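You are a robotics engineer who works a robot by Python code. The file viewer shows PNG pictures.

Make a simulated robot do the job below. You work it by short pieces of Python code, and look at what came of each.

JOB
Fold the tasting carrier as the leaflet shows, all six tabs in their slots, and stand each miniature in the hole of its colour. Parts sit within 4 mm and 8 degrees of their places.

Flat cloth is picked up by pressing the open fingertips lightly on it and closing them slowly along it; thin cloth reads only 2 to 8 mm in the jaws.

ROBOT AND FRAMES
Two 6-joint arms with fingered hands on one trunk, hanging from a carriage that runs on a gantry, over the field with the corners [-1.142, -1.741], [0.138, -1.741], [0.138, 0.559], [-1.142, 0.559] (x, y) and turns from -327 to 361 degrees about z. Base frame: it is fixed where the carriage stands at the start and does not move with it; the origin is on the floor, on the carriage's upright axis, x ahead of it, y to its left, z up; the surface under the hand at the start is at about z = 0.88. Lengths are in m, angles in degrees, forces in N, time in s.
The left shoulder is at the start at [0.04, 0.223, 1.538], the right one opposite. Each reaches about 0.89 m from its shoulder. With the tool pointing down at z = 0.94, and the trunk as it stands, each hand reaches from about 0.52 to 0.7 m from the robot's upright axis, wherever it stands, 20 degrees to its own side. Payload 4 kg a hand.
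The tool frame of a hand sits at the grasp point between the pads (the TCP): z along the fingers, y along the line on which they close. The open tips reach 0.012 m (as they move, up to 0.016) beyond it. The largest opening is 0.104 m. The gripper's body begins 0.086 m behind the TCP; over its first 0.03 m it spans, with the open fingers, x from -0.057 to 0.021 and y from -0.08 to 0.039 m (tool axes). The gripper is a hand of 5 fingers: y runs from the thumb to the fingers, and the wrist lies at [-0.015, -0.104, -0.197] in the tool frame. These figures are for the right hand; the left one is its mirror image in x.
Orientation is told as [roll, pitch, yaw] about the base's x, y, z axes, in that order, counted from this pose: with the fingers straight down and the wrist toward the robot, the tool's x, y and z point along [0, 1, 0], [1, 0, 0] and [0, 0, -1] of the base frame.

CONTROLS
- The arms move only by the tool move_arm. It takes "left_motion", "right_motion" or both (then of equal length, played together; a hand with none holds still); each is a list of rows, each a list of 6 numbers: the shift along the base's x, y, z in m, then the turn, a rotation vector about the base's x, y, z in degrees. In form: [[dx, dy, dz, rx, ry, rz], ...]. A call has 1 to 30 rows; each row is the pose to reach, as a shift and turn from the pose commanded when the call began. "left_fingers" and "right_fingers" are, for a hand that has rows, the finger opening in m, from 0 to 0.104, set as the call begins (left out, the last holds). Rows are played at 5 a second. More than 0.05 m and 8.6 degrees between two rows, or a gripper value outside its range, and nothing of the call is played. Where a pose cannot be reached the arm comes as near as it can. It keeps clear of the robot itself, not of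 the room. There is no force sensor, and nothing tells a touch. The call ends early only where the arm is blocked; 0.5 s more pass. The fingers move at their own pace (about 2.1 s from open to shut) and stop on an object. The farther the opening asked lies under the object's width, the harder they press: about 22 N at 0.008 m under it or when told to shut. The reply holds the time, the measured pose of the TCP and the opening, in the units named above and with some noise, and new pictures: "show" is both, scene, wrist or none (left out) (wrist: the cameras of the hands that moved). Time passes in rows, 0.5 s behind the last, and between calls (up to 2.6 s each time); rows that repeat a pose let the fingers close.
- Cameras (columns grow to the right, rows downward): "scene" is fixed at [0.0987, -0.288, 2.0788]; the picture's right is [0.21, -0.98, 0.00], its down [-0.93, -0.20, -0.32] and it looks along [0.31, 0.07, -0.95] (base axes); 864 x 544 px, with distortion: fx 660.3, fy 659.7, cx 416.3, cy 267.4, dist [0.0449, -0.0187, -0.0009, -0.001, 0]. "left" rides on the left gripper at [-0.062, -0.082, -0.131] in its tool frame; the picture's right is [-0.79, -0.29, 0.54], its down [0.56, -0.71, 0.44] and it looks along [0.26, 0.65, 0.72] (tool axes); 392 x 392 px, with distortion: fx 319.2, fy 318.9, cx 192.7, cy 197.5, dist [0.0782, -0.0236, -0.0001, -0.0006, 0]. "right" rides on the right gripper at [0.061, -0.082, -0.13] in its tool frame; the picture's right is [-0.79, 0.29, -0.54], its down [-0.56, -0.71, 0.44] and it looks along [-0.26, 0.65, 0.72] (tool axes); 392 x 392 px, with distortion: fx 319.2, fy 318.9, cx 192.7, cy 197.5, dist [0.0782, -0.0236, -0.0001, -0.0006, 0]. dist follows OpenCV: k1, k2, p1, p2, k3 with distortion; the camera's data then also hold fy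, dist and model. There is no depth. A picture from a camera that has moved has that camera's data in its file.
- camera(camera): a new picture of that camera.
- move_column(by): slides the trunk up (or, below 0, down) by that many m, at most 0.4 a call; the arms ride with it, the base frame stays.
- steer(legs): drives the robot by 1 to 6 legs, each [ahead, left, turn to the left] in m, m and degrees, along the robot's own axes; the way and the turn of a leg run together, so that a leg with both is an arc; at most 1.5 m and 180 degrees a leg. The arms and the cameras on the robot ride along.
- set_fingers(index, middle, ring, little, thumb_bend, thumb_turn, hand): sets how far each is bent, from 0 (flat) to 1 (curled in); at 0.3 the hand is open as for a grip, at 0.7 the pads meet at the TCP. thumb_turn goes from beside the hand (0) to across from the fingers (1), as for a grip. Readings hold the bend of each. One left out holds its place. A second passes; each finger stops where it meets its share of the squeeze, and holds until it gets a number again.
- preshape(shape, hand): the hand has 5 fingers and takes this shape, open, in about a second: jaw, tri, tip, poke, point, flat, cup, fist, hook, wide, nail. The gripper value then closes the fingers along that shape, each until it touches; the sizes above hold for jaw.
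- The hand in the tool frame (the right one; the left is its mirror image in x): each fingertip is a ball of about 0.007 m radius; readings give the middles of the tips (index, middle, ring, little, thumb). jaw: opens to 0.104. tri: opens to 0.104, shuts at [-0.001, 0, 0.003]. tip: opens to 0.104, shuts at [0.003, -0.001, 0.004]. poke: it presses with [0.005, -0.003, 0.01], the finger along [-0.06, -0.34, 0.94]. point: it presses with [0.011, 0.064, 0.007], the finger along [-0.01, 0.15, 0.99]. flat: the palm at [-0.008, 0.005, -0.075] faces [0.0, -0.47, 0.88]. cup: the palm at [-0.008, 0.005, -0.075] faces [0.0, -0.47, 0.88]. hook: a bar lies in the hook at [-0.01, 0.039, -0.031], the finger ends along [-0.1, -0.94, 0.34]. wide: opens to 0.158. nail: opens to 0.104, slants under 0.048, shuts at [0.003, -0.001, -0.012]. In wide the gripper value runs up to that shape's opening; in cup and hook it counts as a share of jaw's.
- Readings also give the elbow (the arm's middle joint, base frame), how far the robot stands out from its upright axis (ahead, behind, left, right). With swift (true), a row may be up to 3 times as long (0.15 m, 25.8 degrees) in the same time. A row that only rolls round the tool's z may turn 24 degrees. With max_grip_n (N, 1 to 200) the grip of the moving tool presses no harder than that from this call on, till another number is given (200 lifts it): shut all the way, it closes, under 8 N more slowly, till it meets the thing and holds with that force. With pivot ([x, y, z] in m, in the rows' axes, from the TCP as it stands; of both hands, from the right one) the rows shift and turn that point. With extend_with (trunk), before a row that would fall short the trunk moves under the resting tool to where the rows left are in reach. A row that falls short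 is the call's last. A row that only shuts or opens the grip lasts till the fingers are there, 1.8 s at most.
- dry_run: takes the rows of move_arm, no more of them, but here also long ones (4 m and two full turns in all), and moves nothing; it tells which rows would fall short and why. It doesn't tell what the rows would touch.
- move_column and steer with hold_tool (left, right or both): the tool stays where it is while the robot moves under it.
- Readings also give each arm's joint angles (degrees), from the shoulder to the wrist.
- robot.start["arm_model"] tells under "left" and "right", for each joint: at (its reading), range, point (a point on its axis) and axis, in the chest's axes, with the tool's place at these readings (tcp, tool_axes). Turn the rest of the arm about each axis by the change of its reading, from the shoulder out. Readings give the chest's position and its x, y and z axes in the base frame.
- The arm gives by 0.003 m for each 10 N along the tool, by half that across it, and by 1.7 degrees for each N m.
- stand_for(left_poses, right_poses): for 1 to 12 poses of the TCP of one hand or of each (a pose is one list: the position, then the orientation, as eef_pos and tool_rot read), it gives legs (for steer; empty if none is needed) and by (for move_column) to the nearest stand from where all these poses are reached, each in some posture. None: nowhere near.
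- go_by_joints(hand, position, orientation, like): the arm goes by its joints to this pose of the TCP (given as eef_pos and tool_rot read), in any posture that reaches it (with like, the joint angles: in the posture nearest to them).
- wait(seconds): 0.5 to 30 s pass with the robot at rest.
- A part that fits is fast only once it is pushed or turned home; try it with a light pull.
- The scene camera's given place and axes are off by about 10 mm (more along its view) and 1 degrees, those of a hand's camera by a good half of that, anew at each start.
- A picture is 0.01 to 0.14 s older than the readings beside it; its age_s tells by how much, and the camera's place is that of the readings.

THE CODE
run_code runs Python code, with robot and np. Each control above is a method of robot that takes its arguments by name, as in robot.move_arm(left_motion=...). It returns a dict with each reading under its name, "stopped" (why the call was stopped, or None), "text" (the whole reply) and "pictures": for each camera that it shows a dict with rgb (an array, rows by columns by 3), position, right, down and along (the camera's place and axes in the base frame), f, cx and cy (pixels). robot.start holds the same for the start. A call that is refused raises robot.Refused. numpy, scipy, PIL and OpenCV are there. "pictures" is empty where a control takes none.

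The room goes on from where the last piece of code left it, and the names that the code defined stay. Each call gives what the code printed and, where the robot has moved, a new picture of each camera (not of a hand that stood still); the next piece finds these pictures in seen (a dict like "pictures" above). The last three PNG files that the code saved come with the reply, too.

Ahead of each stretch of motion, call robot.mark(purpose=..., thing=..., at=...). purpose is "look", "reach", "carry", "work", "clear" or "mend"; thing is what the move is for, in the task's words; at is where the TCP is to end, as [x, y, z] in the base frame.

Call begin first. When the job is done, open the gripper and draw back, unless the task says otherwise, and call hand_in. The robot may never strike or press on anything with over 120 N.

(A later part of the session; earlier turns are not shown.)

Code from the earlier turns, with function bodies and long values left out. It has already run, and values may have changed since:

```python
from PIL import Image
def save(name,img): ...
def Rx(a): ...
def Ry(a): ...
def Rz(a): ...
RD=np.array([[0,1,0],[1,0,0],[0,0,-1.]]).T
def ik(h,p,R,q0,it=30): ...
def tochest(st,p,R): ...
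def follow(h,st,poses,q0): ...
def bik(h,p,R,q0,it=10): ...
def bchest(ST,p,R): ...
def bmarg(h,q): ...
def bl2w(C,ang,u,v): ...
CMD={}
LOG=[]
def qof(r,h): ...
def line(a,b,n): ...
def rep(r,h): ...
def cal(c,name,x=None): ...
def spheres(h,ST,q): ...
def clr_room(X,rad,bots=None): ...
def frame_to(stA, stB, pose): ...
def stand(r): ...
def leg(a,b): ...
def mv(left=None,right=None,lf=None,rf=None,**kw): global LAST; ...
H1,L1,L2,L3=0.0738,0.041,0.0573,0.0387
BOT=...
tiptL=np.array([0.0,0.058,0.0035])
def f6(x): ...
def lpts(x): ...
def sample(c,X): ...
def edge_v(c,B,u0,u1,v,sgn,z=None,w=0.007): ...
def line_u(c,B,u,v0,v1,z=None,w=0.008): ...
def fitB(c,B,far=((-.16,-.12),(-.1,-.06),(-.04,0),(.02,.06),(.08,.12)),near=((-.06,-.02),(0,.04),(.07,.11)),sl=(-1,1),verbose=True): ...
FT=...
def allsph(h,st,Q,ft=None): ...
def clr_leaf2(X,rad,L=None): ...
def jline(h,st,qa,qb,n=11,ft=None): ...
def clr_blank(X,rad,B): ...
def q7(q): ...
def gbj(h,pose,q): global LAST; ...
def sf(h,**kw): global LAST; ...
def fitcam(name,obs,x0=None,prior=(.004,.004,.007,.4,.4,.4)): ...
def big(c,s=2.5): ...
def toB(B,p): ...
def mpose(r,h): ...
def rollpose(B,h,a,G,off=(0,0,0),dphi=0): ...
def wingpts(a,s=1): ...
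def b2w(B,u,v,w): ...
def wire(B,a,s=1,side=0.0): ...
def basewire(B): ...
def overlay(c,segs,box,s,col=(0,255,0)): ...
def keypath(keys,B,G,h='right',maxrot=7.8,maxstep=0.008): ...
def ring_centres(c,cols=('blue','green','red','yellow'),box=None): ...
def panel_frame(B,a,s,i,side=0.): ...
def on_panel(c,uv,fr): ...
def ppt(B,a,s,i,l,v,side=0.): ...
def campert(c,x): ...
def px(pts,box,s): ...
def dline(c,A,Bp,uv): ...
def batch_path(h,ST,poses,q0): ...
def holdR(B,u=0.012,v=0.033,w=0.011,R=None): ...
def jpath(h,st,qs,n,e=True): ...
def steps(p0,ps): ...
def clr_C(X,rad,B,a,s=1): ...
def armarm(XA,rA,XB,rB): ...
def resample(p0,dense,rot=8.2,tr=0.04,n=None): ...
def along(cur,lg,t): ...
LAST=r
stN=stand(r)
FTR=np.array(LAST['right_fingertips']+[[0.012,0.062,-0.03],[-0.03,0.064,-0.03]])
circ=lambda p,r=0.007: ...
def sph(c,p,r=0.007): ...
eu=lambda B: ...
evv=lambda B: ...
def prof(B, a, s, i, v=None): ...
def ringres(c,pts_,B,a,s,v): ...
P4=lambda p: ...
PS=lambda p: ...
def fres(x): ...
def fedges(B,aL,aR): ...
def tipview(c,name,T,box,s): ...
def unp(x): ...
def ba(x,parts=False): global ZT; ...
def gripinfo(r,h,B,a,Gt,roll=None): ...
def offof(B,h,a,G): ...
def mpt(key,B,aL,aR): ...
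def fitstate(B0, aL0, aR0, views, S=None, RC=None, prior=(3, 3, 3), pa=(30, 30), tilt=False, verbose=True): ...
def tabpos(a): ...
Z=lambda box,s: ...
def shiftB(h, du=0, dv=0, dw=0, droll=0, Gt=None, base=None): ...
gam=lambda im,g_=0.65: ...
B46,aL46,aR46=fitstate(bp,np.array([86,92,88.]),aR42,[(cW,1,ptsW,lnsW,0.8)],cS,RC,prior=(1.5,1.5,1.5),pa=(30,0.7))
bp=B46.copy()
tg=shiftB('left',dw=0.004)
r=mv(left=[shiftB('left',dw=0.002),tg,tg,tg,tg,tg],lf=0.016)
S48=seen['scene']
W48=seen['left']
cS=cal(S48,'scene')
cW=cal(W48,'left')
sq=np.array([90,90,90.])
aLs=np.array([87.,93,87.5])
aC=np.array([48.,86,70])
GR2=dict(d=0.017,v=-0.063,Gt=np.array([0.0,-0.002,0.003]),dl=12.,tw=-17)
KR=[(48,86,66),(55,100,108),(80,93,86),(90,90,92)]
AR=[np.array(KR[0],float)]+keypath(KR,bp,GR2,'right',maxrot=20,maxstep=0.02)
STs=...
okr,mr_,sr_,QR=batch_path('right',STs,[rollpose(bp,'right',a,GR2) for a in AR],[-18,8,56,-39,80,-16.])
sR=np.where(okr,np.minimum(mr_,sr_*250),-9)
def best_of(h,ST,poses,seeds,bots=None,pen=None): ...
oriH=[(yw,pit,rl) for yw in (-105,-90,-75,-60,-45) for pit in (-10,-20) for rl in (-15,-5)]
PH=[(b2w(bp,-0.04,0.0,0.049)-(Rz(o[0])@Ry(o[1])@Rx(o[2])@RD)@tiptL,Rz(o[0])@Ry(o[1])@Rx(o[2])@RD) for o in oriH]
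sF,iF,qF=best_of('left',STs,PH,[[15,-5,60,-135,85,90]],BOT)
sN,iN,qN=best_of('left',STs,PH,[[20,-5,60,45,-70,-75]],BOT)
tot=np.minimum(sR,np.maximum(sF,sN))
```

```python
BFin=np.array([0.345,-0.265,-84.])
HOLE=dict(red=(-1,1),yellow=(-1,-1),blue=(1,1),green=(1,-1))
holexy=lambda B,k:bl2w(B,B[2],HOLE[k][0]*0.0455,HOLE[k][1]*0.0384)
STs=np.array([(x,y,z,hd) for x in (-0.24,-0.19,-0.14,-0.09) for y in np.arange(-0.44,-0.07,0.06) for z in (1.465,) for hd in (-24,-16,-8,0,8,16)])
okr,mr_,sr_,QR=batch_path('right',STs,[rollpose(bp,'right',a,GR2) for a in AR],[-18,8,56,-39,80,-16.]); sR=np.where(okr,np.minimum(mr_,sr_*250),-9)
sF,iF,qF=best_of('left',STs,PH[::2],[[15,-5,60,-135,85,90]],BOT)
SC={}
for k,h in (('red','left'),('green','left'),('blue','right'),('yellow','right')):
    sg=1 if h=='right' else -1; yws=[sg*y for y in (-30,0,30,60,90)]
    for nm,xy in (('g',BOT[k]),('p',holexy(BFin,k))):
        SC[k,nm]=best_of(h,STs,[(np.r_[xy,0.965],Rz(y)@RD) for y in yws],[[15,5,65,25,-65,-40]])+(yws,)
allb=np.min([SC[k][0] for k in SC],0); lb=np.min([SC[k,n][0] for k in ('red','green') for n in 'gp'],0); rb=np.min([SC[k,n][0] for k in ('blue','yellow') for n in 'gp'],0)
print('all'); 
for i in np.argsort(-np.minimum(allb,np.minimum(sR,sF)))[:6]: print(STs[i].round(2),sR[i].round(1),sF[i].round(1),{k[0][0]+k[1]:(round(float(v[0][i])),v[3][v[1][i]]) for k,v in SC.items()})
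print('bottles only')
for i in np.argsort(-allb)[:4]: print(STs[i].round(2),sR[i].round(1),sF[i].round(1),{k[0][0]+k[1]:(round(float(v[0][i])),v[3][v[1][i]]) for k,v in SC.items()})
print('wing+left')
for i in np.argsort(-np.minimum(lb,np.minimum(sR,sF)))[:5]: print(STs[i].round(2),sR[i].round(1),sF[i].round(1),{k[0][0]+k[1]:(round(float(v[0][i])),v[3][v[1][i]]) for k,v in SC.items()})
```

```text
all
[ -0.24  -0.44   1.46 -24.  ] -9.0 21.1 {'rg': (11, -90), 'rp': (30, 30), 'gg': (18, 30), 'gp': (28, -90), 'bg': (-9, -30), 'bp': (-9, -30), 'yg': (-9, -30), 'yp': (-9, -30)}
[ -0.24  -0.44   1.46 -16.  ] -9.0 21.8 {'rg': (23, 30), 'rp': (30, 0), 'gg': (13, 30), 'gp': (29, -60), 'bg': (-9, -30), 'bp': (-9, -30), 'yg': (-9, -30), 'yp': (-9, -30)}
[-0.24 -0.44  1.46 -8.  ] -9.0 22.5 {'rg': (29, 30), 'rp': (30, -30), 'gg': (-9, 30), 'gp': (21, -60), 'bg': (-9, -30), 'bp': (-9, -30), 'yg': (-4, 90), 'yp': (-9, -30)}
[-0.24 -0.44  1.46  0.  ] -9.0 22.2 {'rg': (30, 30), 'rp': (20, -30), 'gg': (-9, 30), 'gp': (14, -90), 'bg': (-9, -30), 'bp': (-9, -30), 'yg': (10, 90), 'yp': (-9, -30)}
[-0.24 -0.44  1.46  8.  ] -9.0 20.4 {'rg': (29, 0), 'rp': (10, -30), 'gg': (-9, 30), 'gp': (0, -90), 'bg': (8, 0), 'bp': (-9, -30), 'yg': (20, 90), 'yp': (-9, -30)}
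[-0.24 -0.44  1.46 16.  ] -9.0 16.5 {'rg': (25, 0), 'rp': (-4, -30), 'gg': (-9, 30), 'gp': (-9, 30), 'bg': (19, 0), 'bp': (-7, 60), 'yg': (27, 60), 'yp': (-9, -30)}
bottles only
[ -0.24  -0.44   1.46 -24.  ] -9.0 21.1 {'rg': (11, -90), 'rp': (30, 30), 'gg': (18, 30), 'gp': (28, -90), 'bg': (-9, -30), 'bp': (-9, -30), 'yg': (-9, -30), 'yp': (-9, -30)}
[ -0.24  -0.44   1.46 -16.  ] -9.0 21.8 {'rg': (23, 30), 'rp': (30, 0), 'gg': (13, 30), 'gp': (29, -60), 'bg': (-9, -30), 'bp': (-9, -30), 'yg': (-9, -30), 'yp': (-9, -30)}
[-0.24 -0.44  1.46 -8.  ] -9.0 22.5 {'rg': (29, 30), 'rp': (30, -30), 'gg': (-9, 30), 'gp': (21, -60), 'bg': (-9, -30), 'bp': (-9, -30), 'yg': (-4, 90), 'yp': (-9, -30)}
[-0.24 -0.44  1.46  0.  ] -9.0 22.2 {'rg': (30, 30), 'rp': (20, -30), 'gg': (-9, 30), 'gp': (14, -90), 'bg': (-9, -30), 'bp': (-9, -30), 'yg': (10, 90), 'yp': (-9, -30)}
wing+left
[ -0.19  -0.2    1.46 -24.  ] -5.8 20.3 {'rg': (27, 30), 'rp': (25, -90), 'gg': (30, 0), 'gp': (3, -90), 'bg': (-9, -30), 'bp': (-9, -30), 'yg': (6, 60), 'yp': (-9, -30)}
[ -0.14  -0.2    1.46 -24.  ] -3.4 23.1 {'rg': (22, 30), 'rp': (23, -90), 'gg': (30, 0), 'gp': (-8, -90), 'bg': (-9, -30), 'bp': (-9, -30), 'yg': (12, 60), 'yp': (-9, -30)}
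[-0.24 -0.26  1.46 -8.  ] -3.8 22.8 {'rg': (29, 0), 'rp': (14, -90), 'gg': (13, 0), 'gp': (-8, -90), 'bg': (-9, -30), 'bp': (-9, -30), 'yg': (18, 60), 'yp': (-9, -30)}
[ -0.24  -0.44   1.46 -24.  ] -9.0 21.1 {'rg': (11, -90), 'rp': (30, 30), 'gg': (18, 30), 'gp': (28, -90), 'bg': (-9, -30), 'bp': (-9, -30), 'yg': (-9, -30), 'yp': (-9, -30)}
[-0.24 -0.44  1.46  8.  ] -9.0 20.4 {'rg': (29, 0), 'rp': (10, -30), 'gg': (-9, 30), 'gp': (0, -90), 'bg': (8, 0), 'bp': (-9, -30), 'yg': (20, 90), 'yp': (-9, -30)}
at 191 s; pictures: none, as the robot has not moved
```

```python
STs=np.array([(x,y,z,hd) for x in (-0.16,-0.11,-0.06,-0.01) for y in np.arange(-0.34,-0.05,0.05) for z in (1.465,1.38) for hd in (-32,-24,-16,-8,0,8)])
okr,mr_,sr_,QR=batch_path('right',STs,[rollpose(bp,'right',a,GR2) for a in AR],[-18,8,56,-39,80,-16.]); sR=np.where(okr,np.minimum(mr_,sr_*250),-9)
sF,iF,qF=best_of('left',STs,PH[::2],[[15,-5,60,-135,85,90]],BOT)
SC={}
for k,h in (('blue','right'),('yellow','right')):
    yws=[-30,0,30,60,90]
    for nm,xy in (('g',BOT[k]),('p',holexy(BFin,k))):
        SC[k,nm]=best_of(h,STs,[(np.r_[xy,0.965],Rz(y)@RD) for y in yws],[[15,5,65,25,-65,-40]])+(yws,)
rb=np.min([SC[k][0] for k in SC],0)
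show_=lambda i:print(STs[i].round(2),sR[i].round(1),sF[i].round(1),{k[0][0]+k[1]:(round(float(v[0][i])),v[3][v[1][i]]) for k,v in SC.items()})
print('right only'); [show_(i) for i in np.argsort(-rb)[:6]]
print('wing+right'); [show_(i) for i in np.argsort(-np.minimum(rb,np.minimum(sR,sF)))[:8]]
```

```text
right only
[-0.06 -0.09  1.46  8.  ] 19.5 -8.9 {'bg': (20, -30), 'bp': (25, 30), 'yg': (20, -30), 'yp': (18, 60)}
[-0.11 -0.09  1.38  8.  ] 15.0 -9.0 {'bg': (20, -30), 'bp': (23, 60), 'yg': (15, 90), 'yp': (15, 60)}
[-0.01 -0.09  1.46  8.  ] 17.2 -9.0 {'bg': (21, -30), 'bp': (23, 90), 'yg': (15, -30), 'yp': (15, 90)}
[-0.11 -0.09  1.46  8.  ] 18.5 -6.7 {'bg': (14, -30), 'bp': (28, 60), 'yg': (24, -30), 'yp': (20, 60)}
[-0.11 -0.14  1.46  8.  ] 17.0 1.4 {'bg': (21, -30), 'bp': (28, 60), 'yg': (26, -30), 'yp': (13, 90)}
[-0.16 -0.09  1.38  8.  ] 14.3 -9.0 {'bg': (13, -30), 'bp': (26, 30), 'yg': (18, -30), 'yp': (18, 60)}
wing+right
[-0.11 -0.09  1.46  0.  ] 18.0 3.1 {'bg': (6, -30), 'bp': (25, 60), 'yg': (29, -30), 'yp': (10, 90)}
[-0.16 -0.19  1.46  8.  ] 14.9 7.6 {'bg': (17, -30), 'bp': (20, 90), 'yg': (29, -30), 'yp': (2, 90)}
[-0.06 -0.09  1.46  0.  ] 19.4 1.7 {'bg': (19, -30), 'bp': (26, 60), 'yg': (26, -30), 'yp': (8, 90)}
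[-0.11 -0.14  1.46  8.  ] 17.0 1.4 {'bg': (21, -30), 'bp': (28, 60), 'yg': (26, -30), 'yp': (13, 90)}
[-0.06 -0.14  1.46  8.  ] 18.2 1.0 {'bg': (24, -30), 'bp': (26, 60), 'yg': (23, -30), 'yp': (8, 90)}
[-0.16 -0.14  1.46  8.  ] 16.2 0.1 {'bg': (9, -30), 'bp': (27, 60), 'yg': (29, -30), 'yp': (15, 90)}
[-0.01 -0.14  1.46  8.  ] 18.1 -0.1 {'bg': (24, -30), 'bp': (23, 60), 'yg': (20, -30), 'yp': (2, 90)}
[-0.16 -0.14  1.38  8.  ] 13.2 -0.3 {'bg': (19, -30), 'bp': (22, 60), 'yg': (21, -30), 'yp': (5, 60)}
at 191 s; pictures: none, as the robot has not moved
```

```python
BFin=np.array([0.345,-0.295,-84.])
STs=np.array([(x,y,1.465,hd) for x in (-0.16,-0.13,-0.10,-0.07) for y in (-0.21,-0.18,-0.15,-0.12) for hd in (-4,0,4,8)])
okr,mr_,sr_,QR=batch_path('right',STs,[rollpose(bp,'right',a,GR2) for a in AR],[-18,8,56,-39,80,-16.]); sR=np.where(okr,np.minimum(mr_,sr_*250),-9)
oriH=[(yw,pit,rl) for yw in (-105,-90,-75) for pit in (-12,-20) for rl in (-15,-5)]
PH=[(b2w(bp,-0.045,0.0,0.049)-(Rz(o[0])@Ry(o[1])@Rx(o[2])@RD)@tiptL,Rz(o[0])@Ry(o[1])@Rx(o[2])@RD) for o in oriH]
sF,iF,qF=best_of('left',STs,PH,[[15,-5,60,-135,85,90]],BOT)
SC={}
for k,h in (('blue','right'),('yellow','right')):
    yws=[-40,-20,0,30,60,80]
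    for nm,xy in (('g',BOT[k]),('p',holexy(BFin,k))):
        SC[k,nm]=best_of(h,STs,[(np.r_[xy,0.965],Rz(y)@RD) for y in yws],[[15,5,65,25,-65,-40]])+(yws,)
rb=np.min([SC[k][0] for k in SC],0)
for i in np.argsort(-np.minimum(rb,np.minimum(sR,sF)))[:8]: show_(i); print('     ',oriH[iF[i]],qF[i].round(0))
ST2=np.array([(x,y,1.465,hd) for x in (-0.2,-0.15,-0.10,-0.05) for y in np.arange(-0.5,-0.1,0.06) for hd in (-40,-32,-24,-16,-8,0)])
SC2={}
for k in ('red','green'):
    yws=[40,20,0,-30,-60,-80]
    for nm,xy in (('g',BOT[k]),('p',holexy(BFin,k))):
        SC2[k,nm]=best_of('left',ST2,[(np.r_[xy,0.965],Rz(y)@RD) for y in yws],[[15,5,65,25,-65,-40]])+(yws,)
lb=np.min([SC2[k][0] for k in SC2],0)
for i in np.argsort(-lb)[:8]: print(ST2[i].round(2),{k[0][0]+k[1]:(round(float(v[0][i])),v[3][v[1][i]]) for k,v in SC2.items()})
```

```text
[-0.13 -0.15  1.46  4.  ] 16.7 9.4 {'bg': (16, -40), 'bp': (25, 60), 'yg': (29, -40), 'yp': (12, 80)}
      (-105, -20, -5) [  31.   -8.   31. -134.   87.   64.]
[-0.1  -0.12  1.46  0.  ] 18.3 8.9 {'bg': (16, -40), 'bp': (25, 60), 'yg': (29, -40), 'yp': (11, 80)}
      (-105, -20, -5) [  21.   -8.   47. -133.   89.   70.]
[-0.13 -0.18  1.46  8.  ] 15.6 8.9 {'bg': (22, -40), 'bp': (26, 60), 'yg': (29, -40), 'yp': (10, 80)}
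      (-105, -20, -5) [  35.   -8.   24. -135.   88.   60.]
[-0.1  -0.15  1.46  4.  ] 17.2 8.8 {'bg': (22, -40), 'bp': (26, 60), 'yg': (28, -40), 'yp': (9, 80)}
      (-105, -20, -5) [  23.   -8.   44. -135.   91.   67.]
[-0.07 -0.12  1.46  0.  ] 18.8 7.8 {'bg': (22, -40), 'bp': (26, 60), 'yg': (28, -40), 'yp': (10, 80)}
      (-105, -20, -5) [  14.   -9.   56. -134.   91.   72.]
[-0.16 -0.18  1.46  8.  ] 15.1 7.7 {'bg': (15, -20), 'bp': (26, 60), 'yg': (29, -40), 'yp': (13, 80)}
      (-90, -12, -15) [  34.   -9.   30. -139.   85.   80.]
[-0.1  -0.18  1.46  8.  ] 16.1 8.5 {'bg': (26, -40), 'bp': (26, 60), 'yg': (28, -40), 'yp': (7, 80)}
      (-105, -20, -5) [  25.   -8.   40. -136.   93.   64.]
[-0.07 -0.15  1.46  4.  ] 17.7 8.0 {'bg': (26, -40), 'bp': (26, 60), 'yg': (27, -40), 'yp': (7, 80)}
      (-105, -20, -5) [  16.   -8.   54. -136.   94.   69.]
[-0.15 -0.5   1.46 -8.  ] {'rg': (21, 40), 'rp': (29, -60), 'gg': (23, 20), 'gp': (26, -60)}
[ -0.2   -0.44   1.46 -16.  ] {'rg': (20, 40), 'rp': (28, -30), 'gg': (22, 20), 'gp': (27, -80)}
[ -0.2   -0.26   1.46 -32.  ] {'rg': (20, 40), 'rp': (29, -80), 'gg': (30, 20), 'gp': (21, -80)}
[ -0.2   -0.32   1.46 -24.  ] {'rg': (21, 40), 'rp': (30, -80), 'gg': (30, 20), 'gp': (20, -80)}
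[ -0.2   -0.2    1.46 -40.  ] {'rg': (20, 40), 'rp': (28, -30), 'gg': (28, 20), 'gp': (22, -80)}
[ -0.2   -0.38   1.46 -16.  ] {'rg': (24, 40), 'rp': (30, -60), 'gg': (26, 20), 'gp': (19, -80)}
[-0.2  -0.44  1.46 -8.  ] {'rg': (28, 40), 'rp': (29, -60), 'gg': (18, 20), 'gp': (18, -80)}
[-0.15 -0.5   1.46  0.  ] {'rg': (28, 40), 'rp': (30, -60), 'gg': (18, 20), 'gp': (17, -80)}
at 191 s; pictures: none, as the robot has not moved
```

```python
stG=(-0.115,-0.155,1.465,3.0)
RHL=Rz(-103)@Ry(-16)@Rx(-6)@RD; tipMid=np.array([0.0105,0.0588,0.004])
def holdL2(B,u=-0.046,v=0.0,w=0.05): return b2w(B,u,v,w)-RHL@tipMid,RHL
for w in (0.045,0.10,0.14):
    q,ok=ik('left',*tochest(stG,*holdL2(bp,w=w)),np.array([25,-8,45,-135,88,70.]),40); X,rad=allsph('left',stG,q); print(w,ok,q.round(0),clr_room(X,rad))
preHL=holdL2(bp,u=-0.07,w=0.15); qHL,ok=ik('left',*tochest(stG,*preHL),q,40); print(qHL.round(0),ok)
ppR=rollpose(bp,'right',(48,86,70),dict(GR2,dl=4.)); preR=(ppR[0]-ppR[1][:,2]*0.07+[0,0,0.09],ppR[1]); qPR,ok=ik('right',*tochest(stG,*preR),np.array([-25,8,70,-35,80,-10.]),40); print(qPR.round(0),ok,preR[0])
# left: straight out of the box, then up; right: straight up, then away
l0=CMD['left']; l1=(l0[0]-evv(bp)*0.035+[0,0,0.003],l0[1]); l2=(l0[0]-evv(bp)*0.07+[0,0.02,0.06],l0[1])
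PL1=line(l0,l1,3)+line(l1,l2,3); Q,ok=follow('left',stN,PL1,qof(LAST,'left')); ql1=Q[-1]
r0=CMD['right']; r1=(r0[0]+[0,0,0.075]-eu(bp)*0.003,r0[1]); r2=(r0[0]+[0,0,0.13]+eu(bp)*0.02,r0[1])
PR1=[r0]*2+line(r0,r1,5)+line(r1,r2,2); Q,ok=follow('right',stN,PR1,qof(LAST,'right')); qr1=Q[-1]; print(ok,Q[:,1].min())
_,Pr=jpath('right',stN,[qr1,np.array([-5,8,95,-90,85,50.]),qPR],80,False); PRall=PR1+resample(PR1[-1],Pr)
_,Pl=jpath('left',stN,[ql1,np.array([-20,15,110,-100,75,10.]),qHL],80,False); PLall=PL1+resample(PL1[-1],Pl,n=len(PRall)-len(PL1))
print(len(PRall),steps(r0,PRall),steps(l0,PLall))
Q1,ok1=follow('right',stN,PRall,qof(LAST,'right')); Q2,ok2=follow('left',stN,PLall,qof(LAST,'left'))
XR_,rR=allsph('right',stN,Q1,np.vstack([FTR,FT[4:5]])); XL_,rL=allsph('left',stN,Q2)
print(ok1,ok2); print(np.c_[Q1[:,1].round(0),Q2[:,1].round(0),[p[0] for p in PRall],[p[0] for p in PLall],clr_room(XR_,rR),clr_room(XL_,rL),clr_C(XL_,rL,bp,aC),clr_C(XL_,rL,bp,aLs,-1),armarm(XR_,rR,XL_,rL)])
cur=(*LAST['robot x, y, heading'][:2],1.465,LAST['robot x, y, heading'][2]); lg=leg(cur,stG); print(lg)
for t in np.linspace(0,1,9):
    s_=along(cur,lg,t); XR_,rR=allsph('right',s_,Q1[-1]); XL_,rL=allsph('left',s_,Q2[-1])
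    print(np.round(s_,3),clr_room(XR_,rR),clr_C(XR_,rR,bp,aC),clr_room(XL_,rL),clr_C(XL_,rL,bp,aC),clr_leaf2(XL_,rL))
```

```text
0.045 True [  21.   -7.   50. -137.   92.   72.] [0.005]
0.1 True [  19.   -8.   63. -137.  100.   80.] [0.06]
0.14 True [  18.   -9.   71. -137.  105.   85.] [0.092]
[  18.   -6.   74. -134.  107.   86.] True
[-37.   9.  89. -26.  73.   1.] True [ 0.173 -0.347  1.048]
True -9.97230144470926
24 (np.float64(0.036), np.float64(7.7)) (np.float64(0.028), np.float64(5.7))
True True
[[ -8.     10.      0.341  -0.331   0.872   0.218  -0.26    0.9    -0.011   0.005  -0.006  -0.01    0.067]
 [ -8.     10.      0.341  -0.331   0.872   0.203  -0.262   0.901  -0.011   0.019   0.007  -0.      0.081]
 [ -9.     10.      0.341  -0.331   0.883   0.193  -0.263   0.902  -0.011   0.028   0.017   0.01    0.09 ]
 [ -9.     12.      0.341  -0.33    0.9     0.183  -0.259   0.919  -0.009   0.043   0.017   0.02    0.098]
 [ -9.     15.      0.341  -0.329   0.919   0.169  -0.253   0.942   0.01    0.067   0.033   0.042   0.11 ]
 [-10.     18.      0.341  -0.329   0.936   0.158  -0.248   0.959   0.027   0.085   0.047   0.06    0.119]
 [-10.     17.      0.341  -0.328   0.947   0.177  -0.261   0.975   0.038   0.086   0.038   0.055   0.109]
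 [ -9.     17.      0.342  -0.34    0.975   0.196  -0.276   0.989   0.066   0.091   0.029   0.061   0.097]
 [ -9.     16.      0.344  -0.351   1.002   0.216  -0.292   1.001   0.091   0.099   0.03    0.071   0.086]
 [ -7.     15.      0.346  -0.36    1.005   0.236  -0.308   1.009   0.089   0.106   0.041   0.077   0.07 ]
 [ -5.     13.      0.346  -0.369   1.009   0.254  -0.321   1.011   0.086   0.109   0.051   0.077   0.056]
 [ -3.     11.      0.344  -0.378   1.015   0.268  -0.329   1.008   0.073   0.109   0.058   0.074   0.034]
 [ -1.     10.      0.34   -0.388   1.023   0.281  -0.335   1.005   0.062   0.107   0.049   0.071   0.011]
 [  0.      8.      0.336  -0.398   1.032   0.291  -0.339   1.001   0.055   0.1     0.041   0.068   0.004]
 [  2.      7.      0.33   -0.41    1.042   0.301  -0.343   0.998   0.052   0.095   0.034   0.066  -0.017]
 [  3.      5.      0.325  -0.423   1.052   0.31   -0.347   0.996   0.054   0.091   0.028   0.066  -0.002]
 [  5.      4.      0.32   -0.438   1.062   0.318  -0.35    0.995   0.05    0.088   0.023   0.066   0.019]
 [  6.      2.      0.316  -0.456   1.072   0.326  -0.354   0.995   0.048   0.086   0.02    0.068   0.04 ]
 [  7.      1.      0.315  -0.477   1.078   0.332  -0.358   0.996   0.044   0.086   0.018   0.072   0.062]
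 [  8.     -0.      0.314  -0.501   1.081   0.338  -0.363   0.998   0.037   0.087   0.017   0.076   0.081]
 [  8.     -2.      0.315  -0.528   1.079   0.344  -0.368   1.001   0.034   0.09    0.018   0.082   0.096]
 [  9.     -3.      0.314  -0.557   1.072   0.349  -0.374   1.006   0.042   0.087   0.022   0.09    0.108]
 [  9.     -5.      0.313  -0.588   1.061   0.353  -0.379   1.012   0.057   0.085   0.028   0.098   0.122]
 [  9.     -6.      0.308  -0.621   1.047   0.357  -0.386   1.019   0.07    0.084   0.037   0.108   0.141]]
[-0.022460499424493643, 0.3774950938875838, -16.9]
[-0.018 -0.519  1.465 19.9  ] [0.07] [0.272] [0.086] [0.038] [0.238]
[-0.036 -0.475  1.465 17.787] [0.064] [0.246] [0.11] [0.042] [0.237]
[-0.053 -0.431  1.465 15.675] [0.052] [0.214] [0.11] [0.055] [0.235]
[-0.067 -0.386  1.465 13.562] [0.057] [0.182] [0.11] [0.07] [0.236]
[-0.08  -0.341  1.465 11.45 ] [0.076] [0.15] [0.11] [0.067] [0.239]
[-0.091 -0.295  1.465  9.337] [0.103] [0.123] [0.11] [0.074] [0.243]
[-0.101 -0.248  1.465  7.225] [0.107] [0.1] [0.109] [0.087] [0.25]
[-0.109 -0.202  1.465  5.113] [0.112] [0.08] [0.102] [0.1] [0.256]
[-0.115 -0.155  1.465  3.   ] [0.118] [0.065] [0.071] [0.12] [0.258]
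at 191 s; pictures: none, as the robot has not moved
```

```python
preHL=holdL2(bp,u=-0.10,w=0.17); qHL,ok=ik('left',*tochest(stG,*preHL),qHL,40); print(qHL.round(0),ok)
_,Pl=jpath('left',stN,[ql1,np.array([-38,32,120,-90,62,0.]),np.array([-10,18,105,-120,90,50.]),qHL],120,False)
n2=len(PRall)-len(PL1)+1; PLall=PL1+resample(PL1[-1],Pl,n=n2); PRall2=PRall+[PRall[-1]]*(len(PLall)-len(PRall))
print(len(PRall2),steps(r0,PRall2),steps(l0,PLall))
Q1,ok1=follow('right',stN,PRall2,qof(LAST,'right')); Q2,ok2=follow('left',stN,PLall,qof(LAST,'left'))
XR_,rR=allsph('right',stN,Q1,np.vstack([FTR,FT[4:5]])); XL_,rL=allsph('left',stN,Q2)
print(ok1,ok2); print(np.c_[Q2.round(0),[p[0] for p in PLall],clr_room(XL_,rL),clr_C(XL_,rL,bp,aC),armarm(XR_,rR,XL_,rL)])
```

```text
[  18.   -3.   78. -130.  111.   89.] True
25 (np.float64(0.036), np.float64(7.7)) (np.float64(0.028), np.float64(5.4))
True True
[[ -29.      10.      82.     -73.      49.     -27.       0.218   -0.26     0.9      0.005   -0.006    0.067]
 [ -32.      10.      83.     -72.      49.     -29.       0.203   -0.262    0.901    0.019    0.007    0.081]
 [ -33.      10.      84.     -71.      49.     -30.       0.193   -0.263    0.902    0.028    0.017    0.09 ]
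 [ -36.      12.      88.     -70.      49.     -28.       0.183   -0.259    0.919    0.043    0.017    0.098]
 [ -40.      15.      94.     -68.      47.     -26.       0.169   -0.253    0.942    0.067    0.033    0.11 ]
 [ -42.      18.      97.     -67.      46.     -25.       0.158   -0.248    0.959    0.085    0.047    0.119]
 [ -42.      20.     101.     -70.      48.     -21.       0.168   -0.259    0.981    0.096    0.05     0.119]
 [ -40.      22.     104.     -75.      52.     -16.       0.177   -0.272    1.       0.109    0.053    0.117]
 [ -38.      23.     106.     -80.      56.      -9.       0.184   -0.286    1.013    0.12     0.059    0.117]
 [ -35.      24.     108.     -86.      60.      -1.       0.19    -0.297    1.019    0.125    0.063    0.108]
 [ -31.      23.     108.     -91.      65.       7.       0.197   -0.302    1.018    0.124    0.062    0.101]
 [ -27.      23.     108.     -96.      70.      15.       0.204   -0.304    1.013    0.118    0.056    0.09 ]
 [ -24.      22.     107.    -101.      74.      22.       0.213   -0.302    1.006    0.11     0.048    0.071]
 [ -20.      20.     106.    -104.      78.      29.       0.222   -0.3      0.999    0.103    0.038    0.049]
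 [ -16.      19.     104.    -108.      81.      35.       0.231   -0.297    0.994    0.097    0.029    0.037]
 [ -13.      17.     102.    -111.      85.      41.       0.241   -0.296    0.99     0.093    0.023    0.042]
 [ -10.      15.     100.    -114.      88.      47.       0.252   -0.295    0.987    0.09     0.021    0.059]
 [  -6.      13.      98.    -116.      91.      52.       0.263   -0.296    0.986    0.087    0.024    0.077]
 [  -3.      11.      96.    -119.      94.      58.       0.274   -0.299    0.987    0.086    0.029    0.1  ]
 [   0.       9.      93.    -121.      97.      63.       0.286   -0.304    0.989    0.087    0.038    0.118]
 [   4.       7.      91.    -123.     100.      68.       0.297   -0.31     0.994    0.09     0.047    0.134]
 [   7.       5.      88.    -125.     102.      73.       0.309   -0.319    1.001    0.095    0.045    0.149]
 [  11.       3.      85.    -127.     105.      79.       0.321   -0.33     1.011    0.103    0.047    0.159]
 [  14.       0.      82.    -128.     108.      84.       0.333   -0.343    1.023    0.115    0.051    0.172]
 [  18.      -3.      78.    -130.     111.      89.       0.345   -0.359    1.039    0.116    0.058    0.159]]
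at 191 s; pictures: none, as the robot has not moved
```

```python
m=len(PLall)-len(PL1); PLall=PL1+[(p+[0,0,0.03*np.sin(np.pi*(i+1)/m)],R) for i,(p,R) in enumerate(PLall[len(PL1):])]
Q2,ok2=follow('left',stN,PLall,qof(LAST,'left')); XL_,rL=allsph('left',stN,Q2); print(ok2,clr_C(XL_,rL,bp,aC)[5:].min(),armarm(XR_,rR,XL_,rL).min(),Q2[:,4].max())
robot.mark(purpose='clear',thing='red and yellow wing of the carrier',at=[float(x) for x in PLall[8][0]])
r=mv(left=PLall[:9],right=PRall2[:9]); rep(r,'left'); rep(r,'right')
```

```text
True 0.04661725899741574 0.02573689765268913 110.7180172821239
t 193.9 left [0.1835, -0.2852, 1.0276] [70.6, 8.1, -99.9] err [-0.1  0.6  0.1  0.3  0.2  0.2] open 0.0181 q [-38.5, 24.6, 0.0, 108.8, -79.9, 54.2, -6.7] tipz [1.018 1.033 1.05  1.073 1.029]
t 193.9 right [0.3457, -0.3509, 1.004] [15.0, -14.9, 110.1] err [ 1.9  0.   2.  -0.1 -0.   0.1] open 0.147 q [16.3, -8.6, 0.0, 71.7, -135.3, 98.6, 99.4] tipz [1.016 1.013 1.011 1.022 1.088]
at 194 s; pictures: scene, right, left
```

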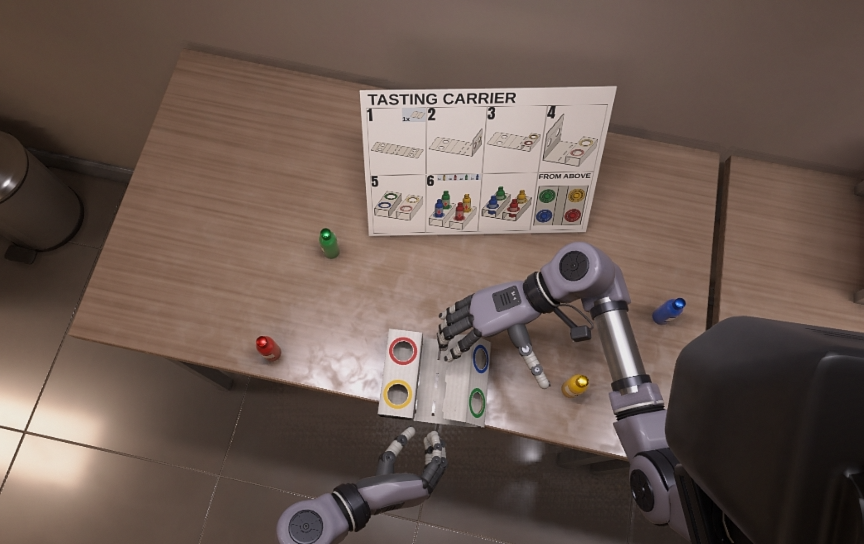

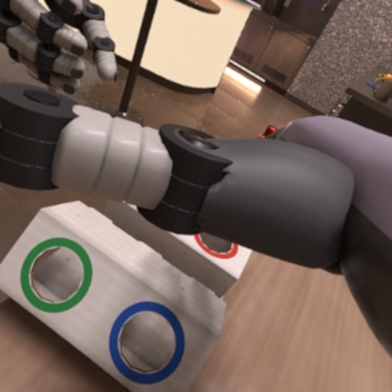

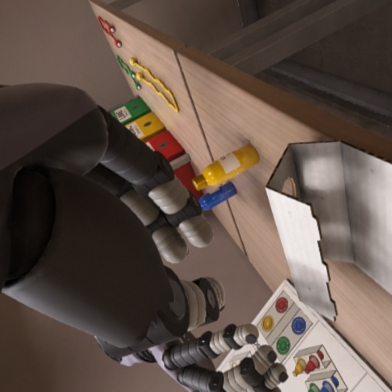

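```python
S49=seen['scene']; W49=seen['left']; V49=seen['right']; R49=LAST
bp=np.r_[bp[:2]+eu(bp)[:2]*0.011,-83.]
PLb=[PLall[8]]*2+PLall[9:]; PRb=PRall2[9:]+[PRall2[-1]]*2
Q1,ok1=follow('right',stN,PRb,qof(LAST,'right')); Q2,ok2=follow('left',stN,PLb,qof(LAST,'left'))
XR_,rR=allsph('right',stN,Q1,np.vstack([FTR,FT[4:5]])); XL_,rL=allsph('left',stN,Q2)
print(ok1,ok2,armarm(XR_,rR,XL_,rL).min(),clr_C(XL_,rL,bp,aC).min(),clr_C(XR_,rR,bp,aC).min(),clr_room(XR_,rR).min())
stG=(-0.11,-0.165,1.465,3.0)
cur=(*LAST['robot x, y, heading'][:2],1.465,LAST['robot x, y, heading'][2]); lg=leg(cur,stG); mn=[]
for t in np.linspace(0,1,12):
    s_=along(cur,lg,t); XR_,rR=allsph('right',s_,Q1[-1]); XL_,rL=allsph('left',s_,Q2[-1]); mn.append(min(clr_room(XR_,rR)[0],clr_C(XR_,rR,bp,aC)[0],clr_room(XL_,rL)[0],clr_C(XL_,rL,bp,aC)[0],clr_leaf2(XL_,rL)[0]))
print(min(mn)); assert ok1 and ok2 and min(mn)>0.03
robot.mark(purpose='reach',thing='green and blue wing of the carrier',at=[float(x) for x in rollpose(bp,'right',(48,86,70),GR2)[0]])
r=mv(left=PLb,right=PRb,lf=0.104,rf=0.04); rep(r,'left'); rep(r,'right')
def drive(stG):
    global LAST,stN
    cur=(*LAST['robot x, y, heading'][:2],1.465,LAST['robot x, y, heading'][2]); lg=leg(cur,stG); cR,cL,st0=CMD['right'],CMD['left'],stand(LAST)
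    r=robot.steer(legs=[lg]); LAST=r; LOG.append(r); stN=stand(r); print(r['stopped'],r['robot x, y, heading'],np.round(stN,4))
    CMD['right']=frame_to(st0,stN,cR); CMD['left']=frame_to(st0,stN,cL); rep(r,'right'); rep(r,'left'); return r
r=drive(stG); print(r['right_fingertips'],r['right_bend'],r['left_bend'])
```

```text
True True 0.04476072107216955 0.04674121022983879 0.06146136978380708 0.034234910100665025
0.05204301205149854
t 198.4 left [0.3459, -0.3566, 1.041] [-6.3, -15.6, -86.0] err [ 1.4  2.   2.3  0.4  0.3 -0.2] open 0.0982 q [18.2, -2.5, 0.0, 77.8, -129.7, 111.0, 89.0] tipz [1.055 1.052 1.053 1.067 1.023]
t 198.4 right [0.3066, -0.621, 1.0468] [-73.3, -61.8, 115.4] err [-1.9 -0.5  0.2 -0.1 -0.2 -0.2] open 0.0397 q [-37.2, 9.1, 0.0, 88.4, -26.4, 73.0, 0.3] tipz [1.065 1.075 1.084 1.095 1.022]
None [-0.1183, -0.1704, 2.9] [-0.116 -0.169  1.466  2.751]
t 201.0 right [0.1705, -0.3613, 1.0463] [-73.4, -61.9, 98.0] err [-1.7  1.4 -1.2 -0.1 -0.2 -0.3] open 0.0397 q [-37.2, 9.1, 0.0, 88.4, -26.4, 73.0, 0.3] tipz [1.065 1.075 1.083 1.094 1.022]
t 201.0 left [0.2861, -0.1213, 1.0393] [-6.2, -15.6, -103.3] err [ 1.4  2.1 -0.3  0.4  0.1 -0.1] open 0.0982 q [18.2, -2.4, 0.0, 77.8, -129.7, 110.9, 88.9] tipz [1.053 1.05  1.051 1.066 1.022]
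[[0.0079, 0.026, 0.0046], [-0.0105, 0.0275, 0.0036], [-0.0283, 0.0278, 0.0006], [-0.0485, 0.0278, -0.012], [-0.0004, -0.0279, 0.0022]] [0.54, 0.55, 0.54, 0.55, 0.55, 1.0] [0.3, 0.3, 0.3, 0.31, 0.34, 0.97]
at 201 s; pictures: scene, right, left
```

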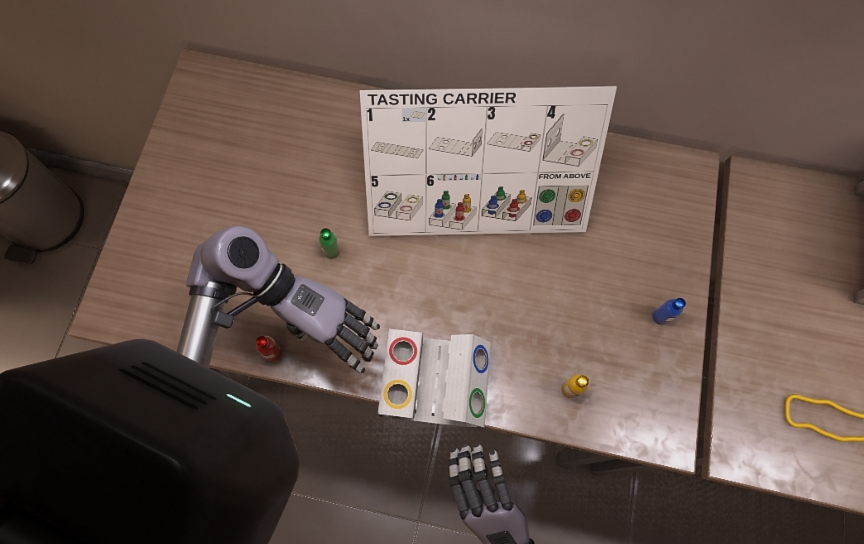

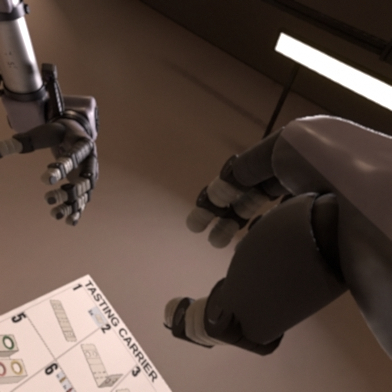

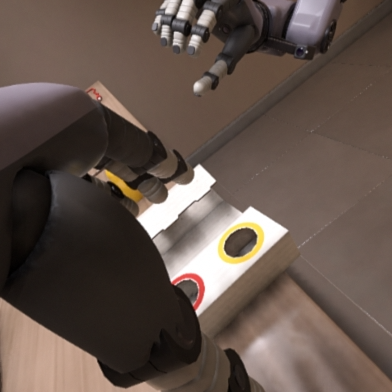

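```python
S50=seen['scene']; W50=seen['left']; R50=LAST; cS=cal(S50,'scene')
save('a.png',overlay(cS,[],(365,318,505,440),8)); save('b.png',gam(overlay(cal(W49,'left'),[],(245,125,392,335),6),0.8)); save('c.png',overlay(cal(W50,'left'),[],(125,150,310,345),5.5))
```

```text
at 201 s; pictures: a.png, b.png, c.png
```

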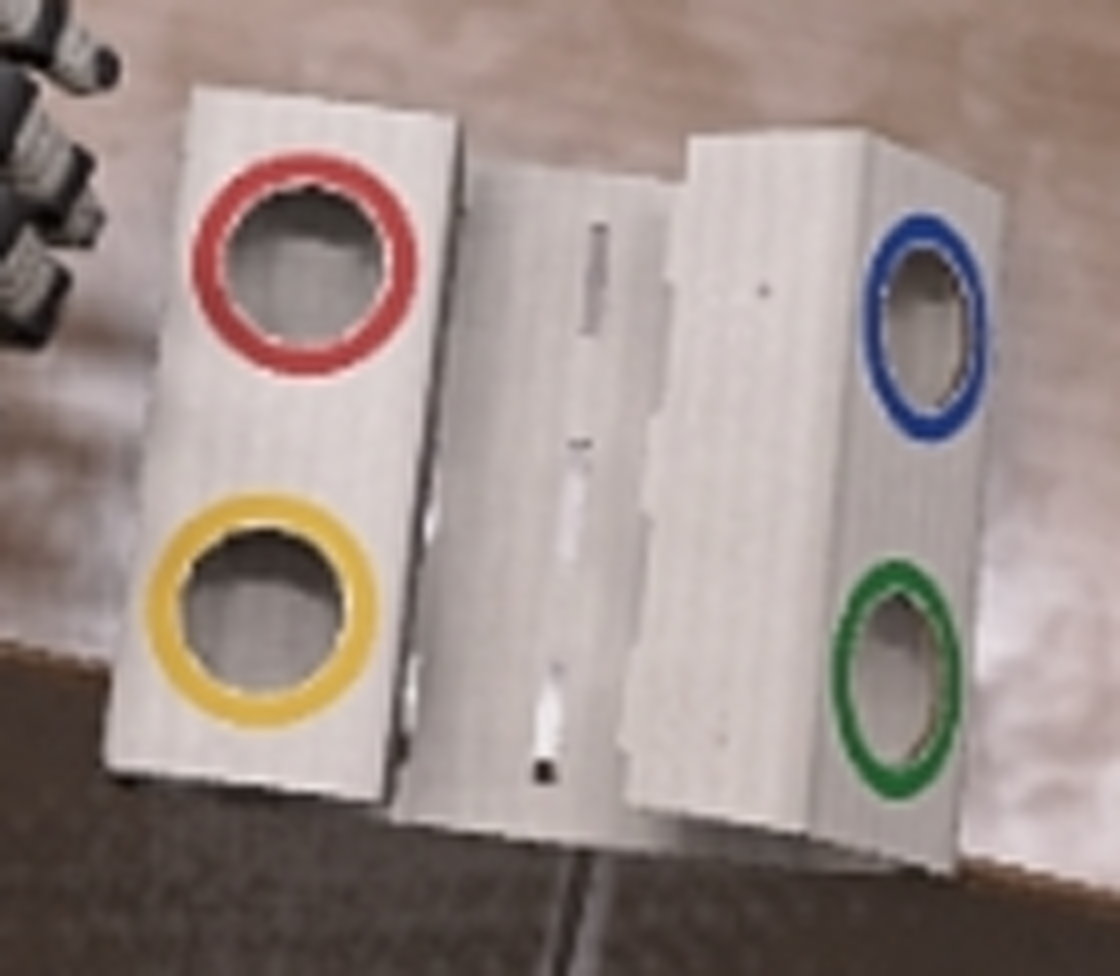

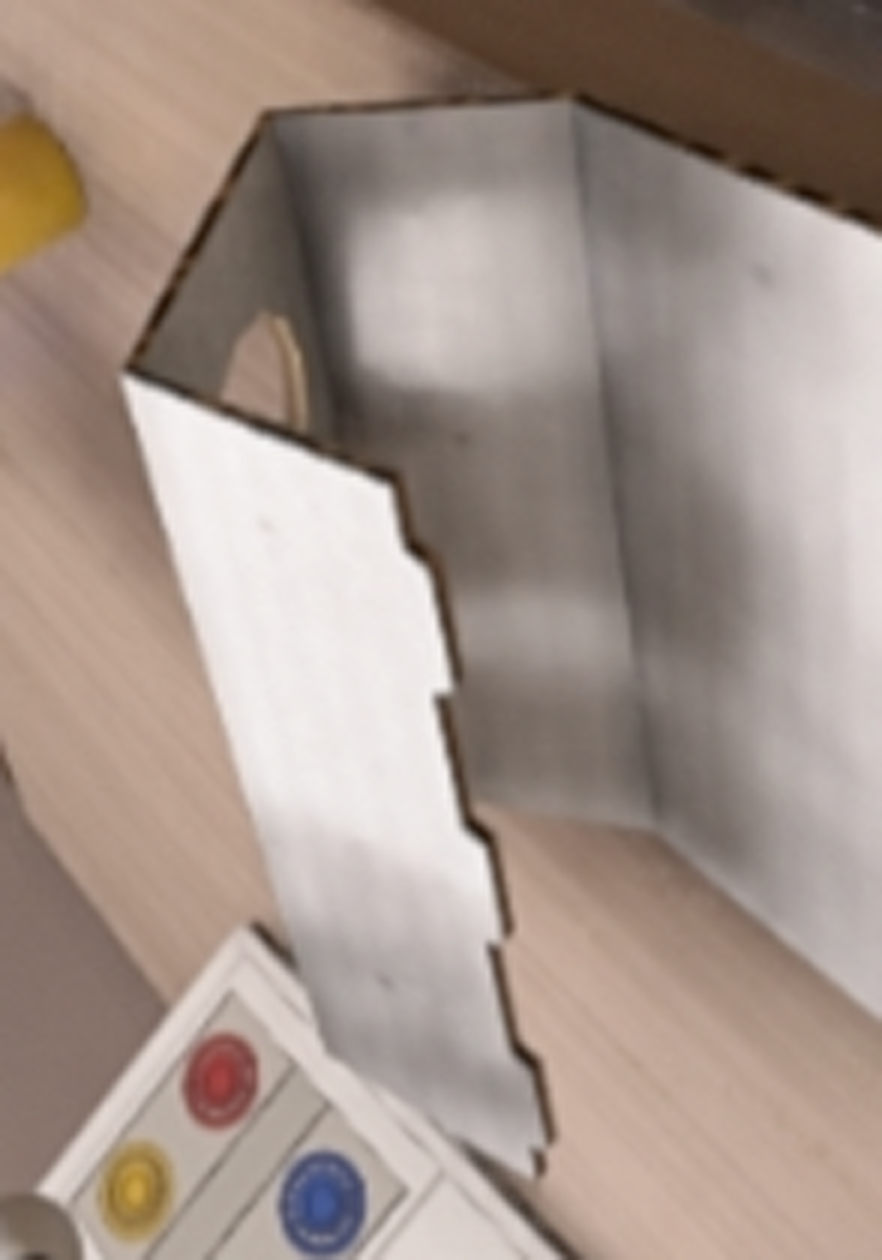

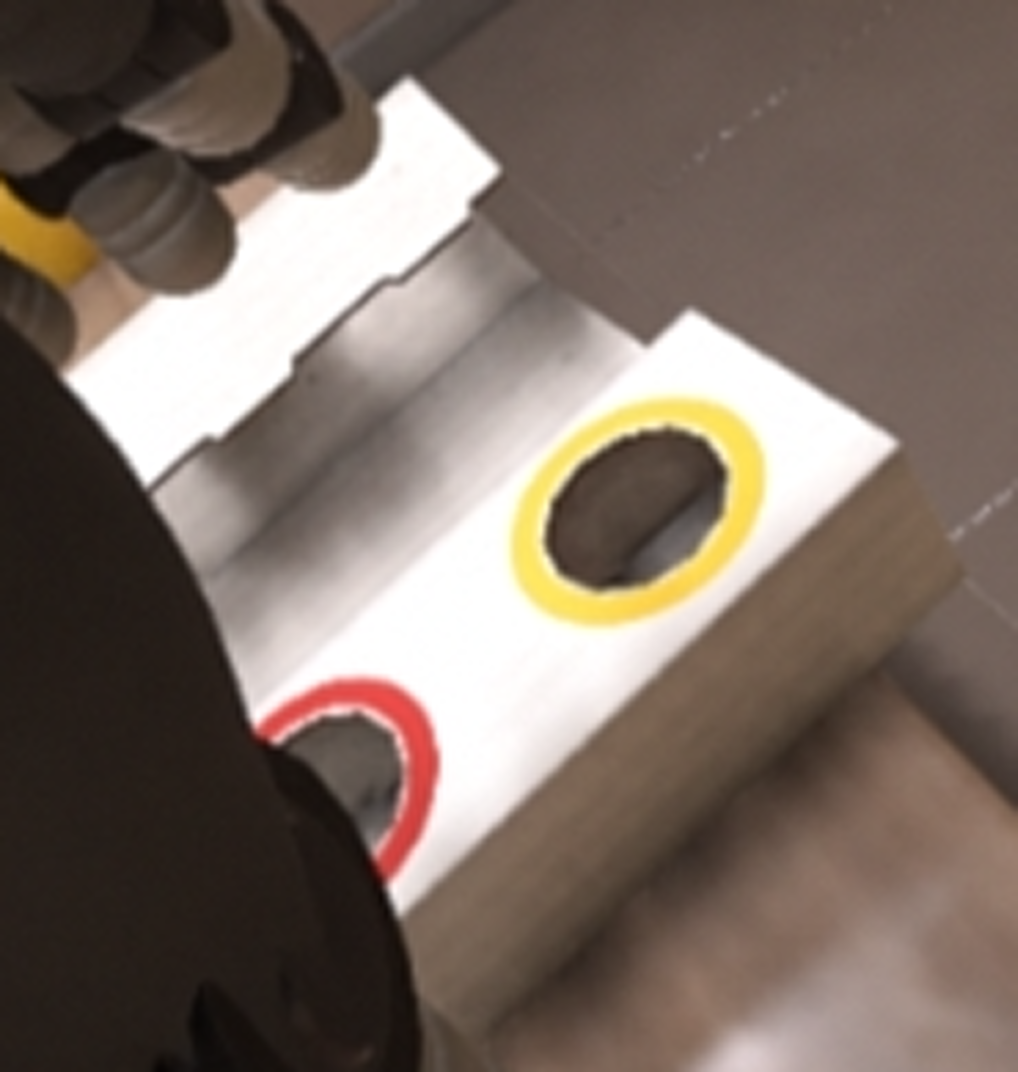

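```python
zs=Z((365,318),8); zb=Z((245,125),6); zc=Z((125,150),5.5); O_=-0.00125
ptsS=[(('s',1,1),zs(595,281)),(('p',1,2,L3,0.072,O_),zs(690,136)),(('p',1,2,0,0.0756,O_),zs(866,128)),(('p',1,2,L3,-0.072,O_),zs(627,805)),(('p',1,1,0,-0.0756,O_),zs(953,876))]
lnsS=[(('s',1,0),('s',1,-1),zs((544,770),(549,715),(570,520))),(('b',-0.02,-0.0756,0.001),('b',0.04,-0.0756,0.001),zs((420,822),(600,846))),(('b',-0.02,0.0756,0.001),('b',0.04,0.0756,0.001),zs((480,161),(660,181)))]
p49=[(('f',1,0),zb(572,98)),(('f',1,1),zb(268,112)),(('f',1,2),zb(131,370)),(('f',1,3),zb(394,480)),(('b',H1,0.0756,0.00125),zb(660,830))]; l49=[(('f',1,0),('f',-1,0),zb((860,218),))]
p50=[(('p',1,2,0,-0.0756,O_),zc(408,77)),(('p',1,2,L3,-0.072,O_),zc(500,167)),(('b',H1,-0.0756,0.00125),zc(543,280)),(('p',-1,1,L2+0.00125,-0.0756,O_),zc(692,309)),(('p',-1,1,-0.00125,-0.0756,O_),zc(899,443)),(('b',-H1-0.00125,-0.0756,-0.00125),zc(964,577))]
RC=ring_centres(cS,box=(370,325,500,430))
bp,aLs,aC=fitstate(bp,aLs,aC,[(cal(W49,'left'),1,p49,l49,0.8),(cal(W50,'left'),1,p50,[],0.8),(cS,0,ptsS,lnsS,0.4)],cS,RC,prior=(10,10,10),pa=(30,30))
print(tabpos(aLs),tabpos(aC))
```

```text
B [  0.298  -0.277 -84.16 ] aL [83.9 96.8 87.5] aR [38.8 89.6 69.4] cam [-0.7  0.3 -0.3  0.   0.  -0.   0.1  0.1  0.1  0.  -0.   0. ]
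res [ 1.1 -0.2 -0.6  0.1 -1.1 -0.5 -0.1  0.5  0.3  0.2 -0.   0.1  0.4 -0.   1.6  0.2 -1.1 -0.4  0.3 -0.5 -0.4  1.  -0.2  0.3 -0.5  0.6  0.8 -0.3  0.6 -0.6 -0.8
  0.7  0.3 -0.   0.2  0.1 -1.  -0.2  0.7  0.5]
[19.554 -1.554] [30.588 57.991]
at 201 s; pictures: none, as the robot has not moved
```

```python
import inspect,time
S51=cal(robot.camera(camera='scene')['pictures']['scene'],'scene'); W51=cal(robot.camera(camera='right')['pictures']['right'],'right'); V51=cal(robot.camera(camera='left')['pictures']['left'],'left')
segs=wire(bp,aC,1)+wire(bp,aLs,-1)+basewire(bp)
Image.fromarray(S51['rgb']).save('a.png')
Image.fromarray(overlay(W51,segs,(0,0,392,392),2)).save('b.png')
Image.fromarray(overlay(V51,segs,(0,0,392,392),2)).save('c.png')
```

```text
at 201 s; pictures: a.png, b.png, c.png
```

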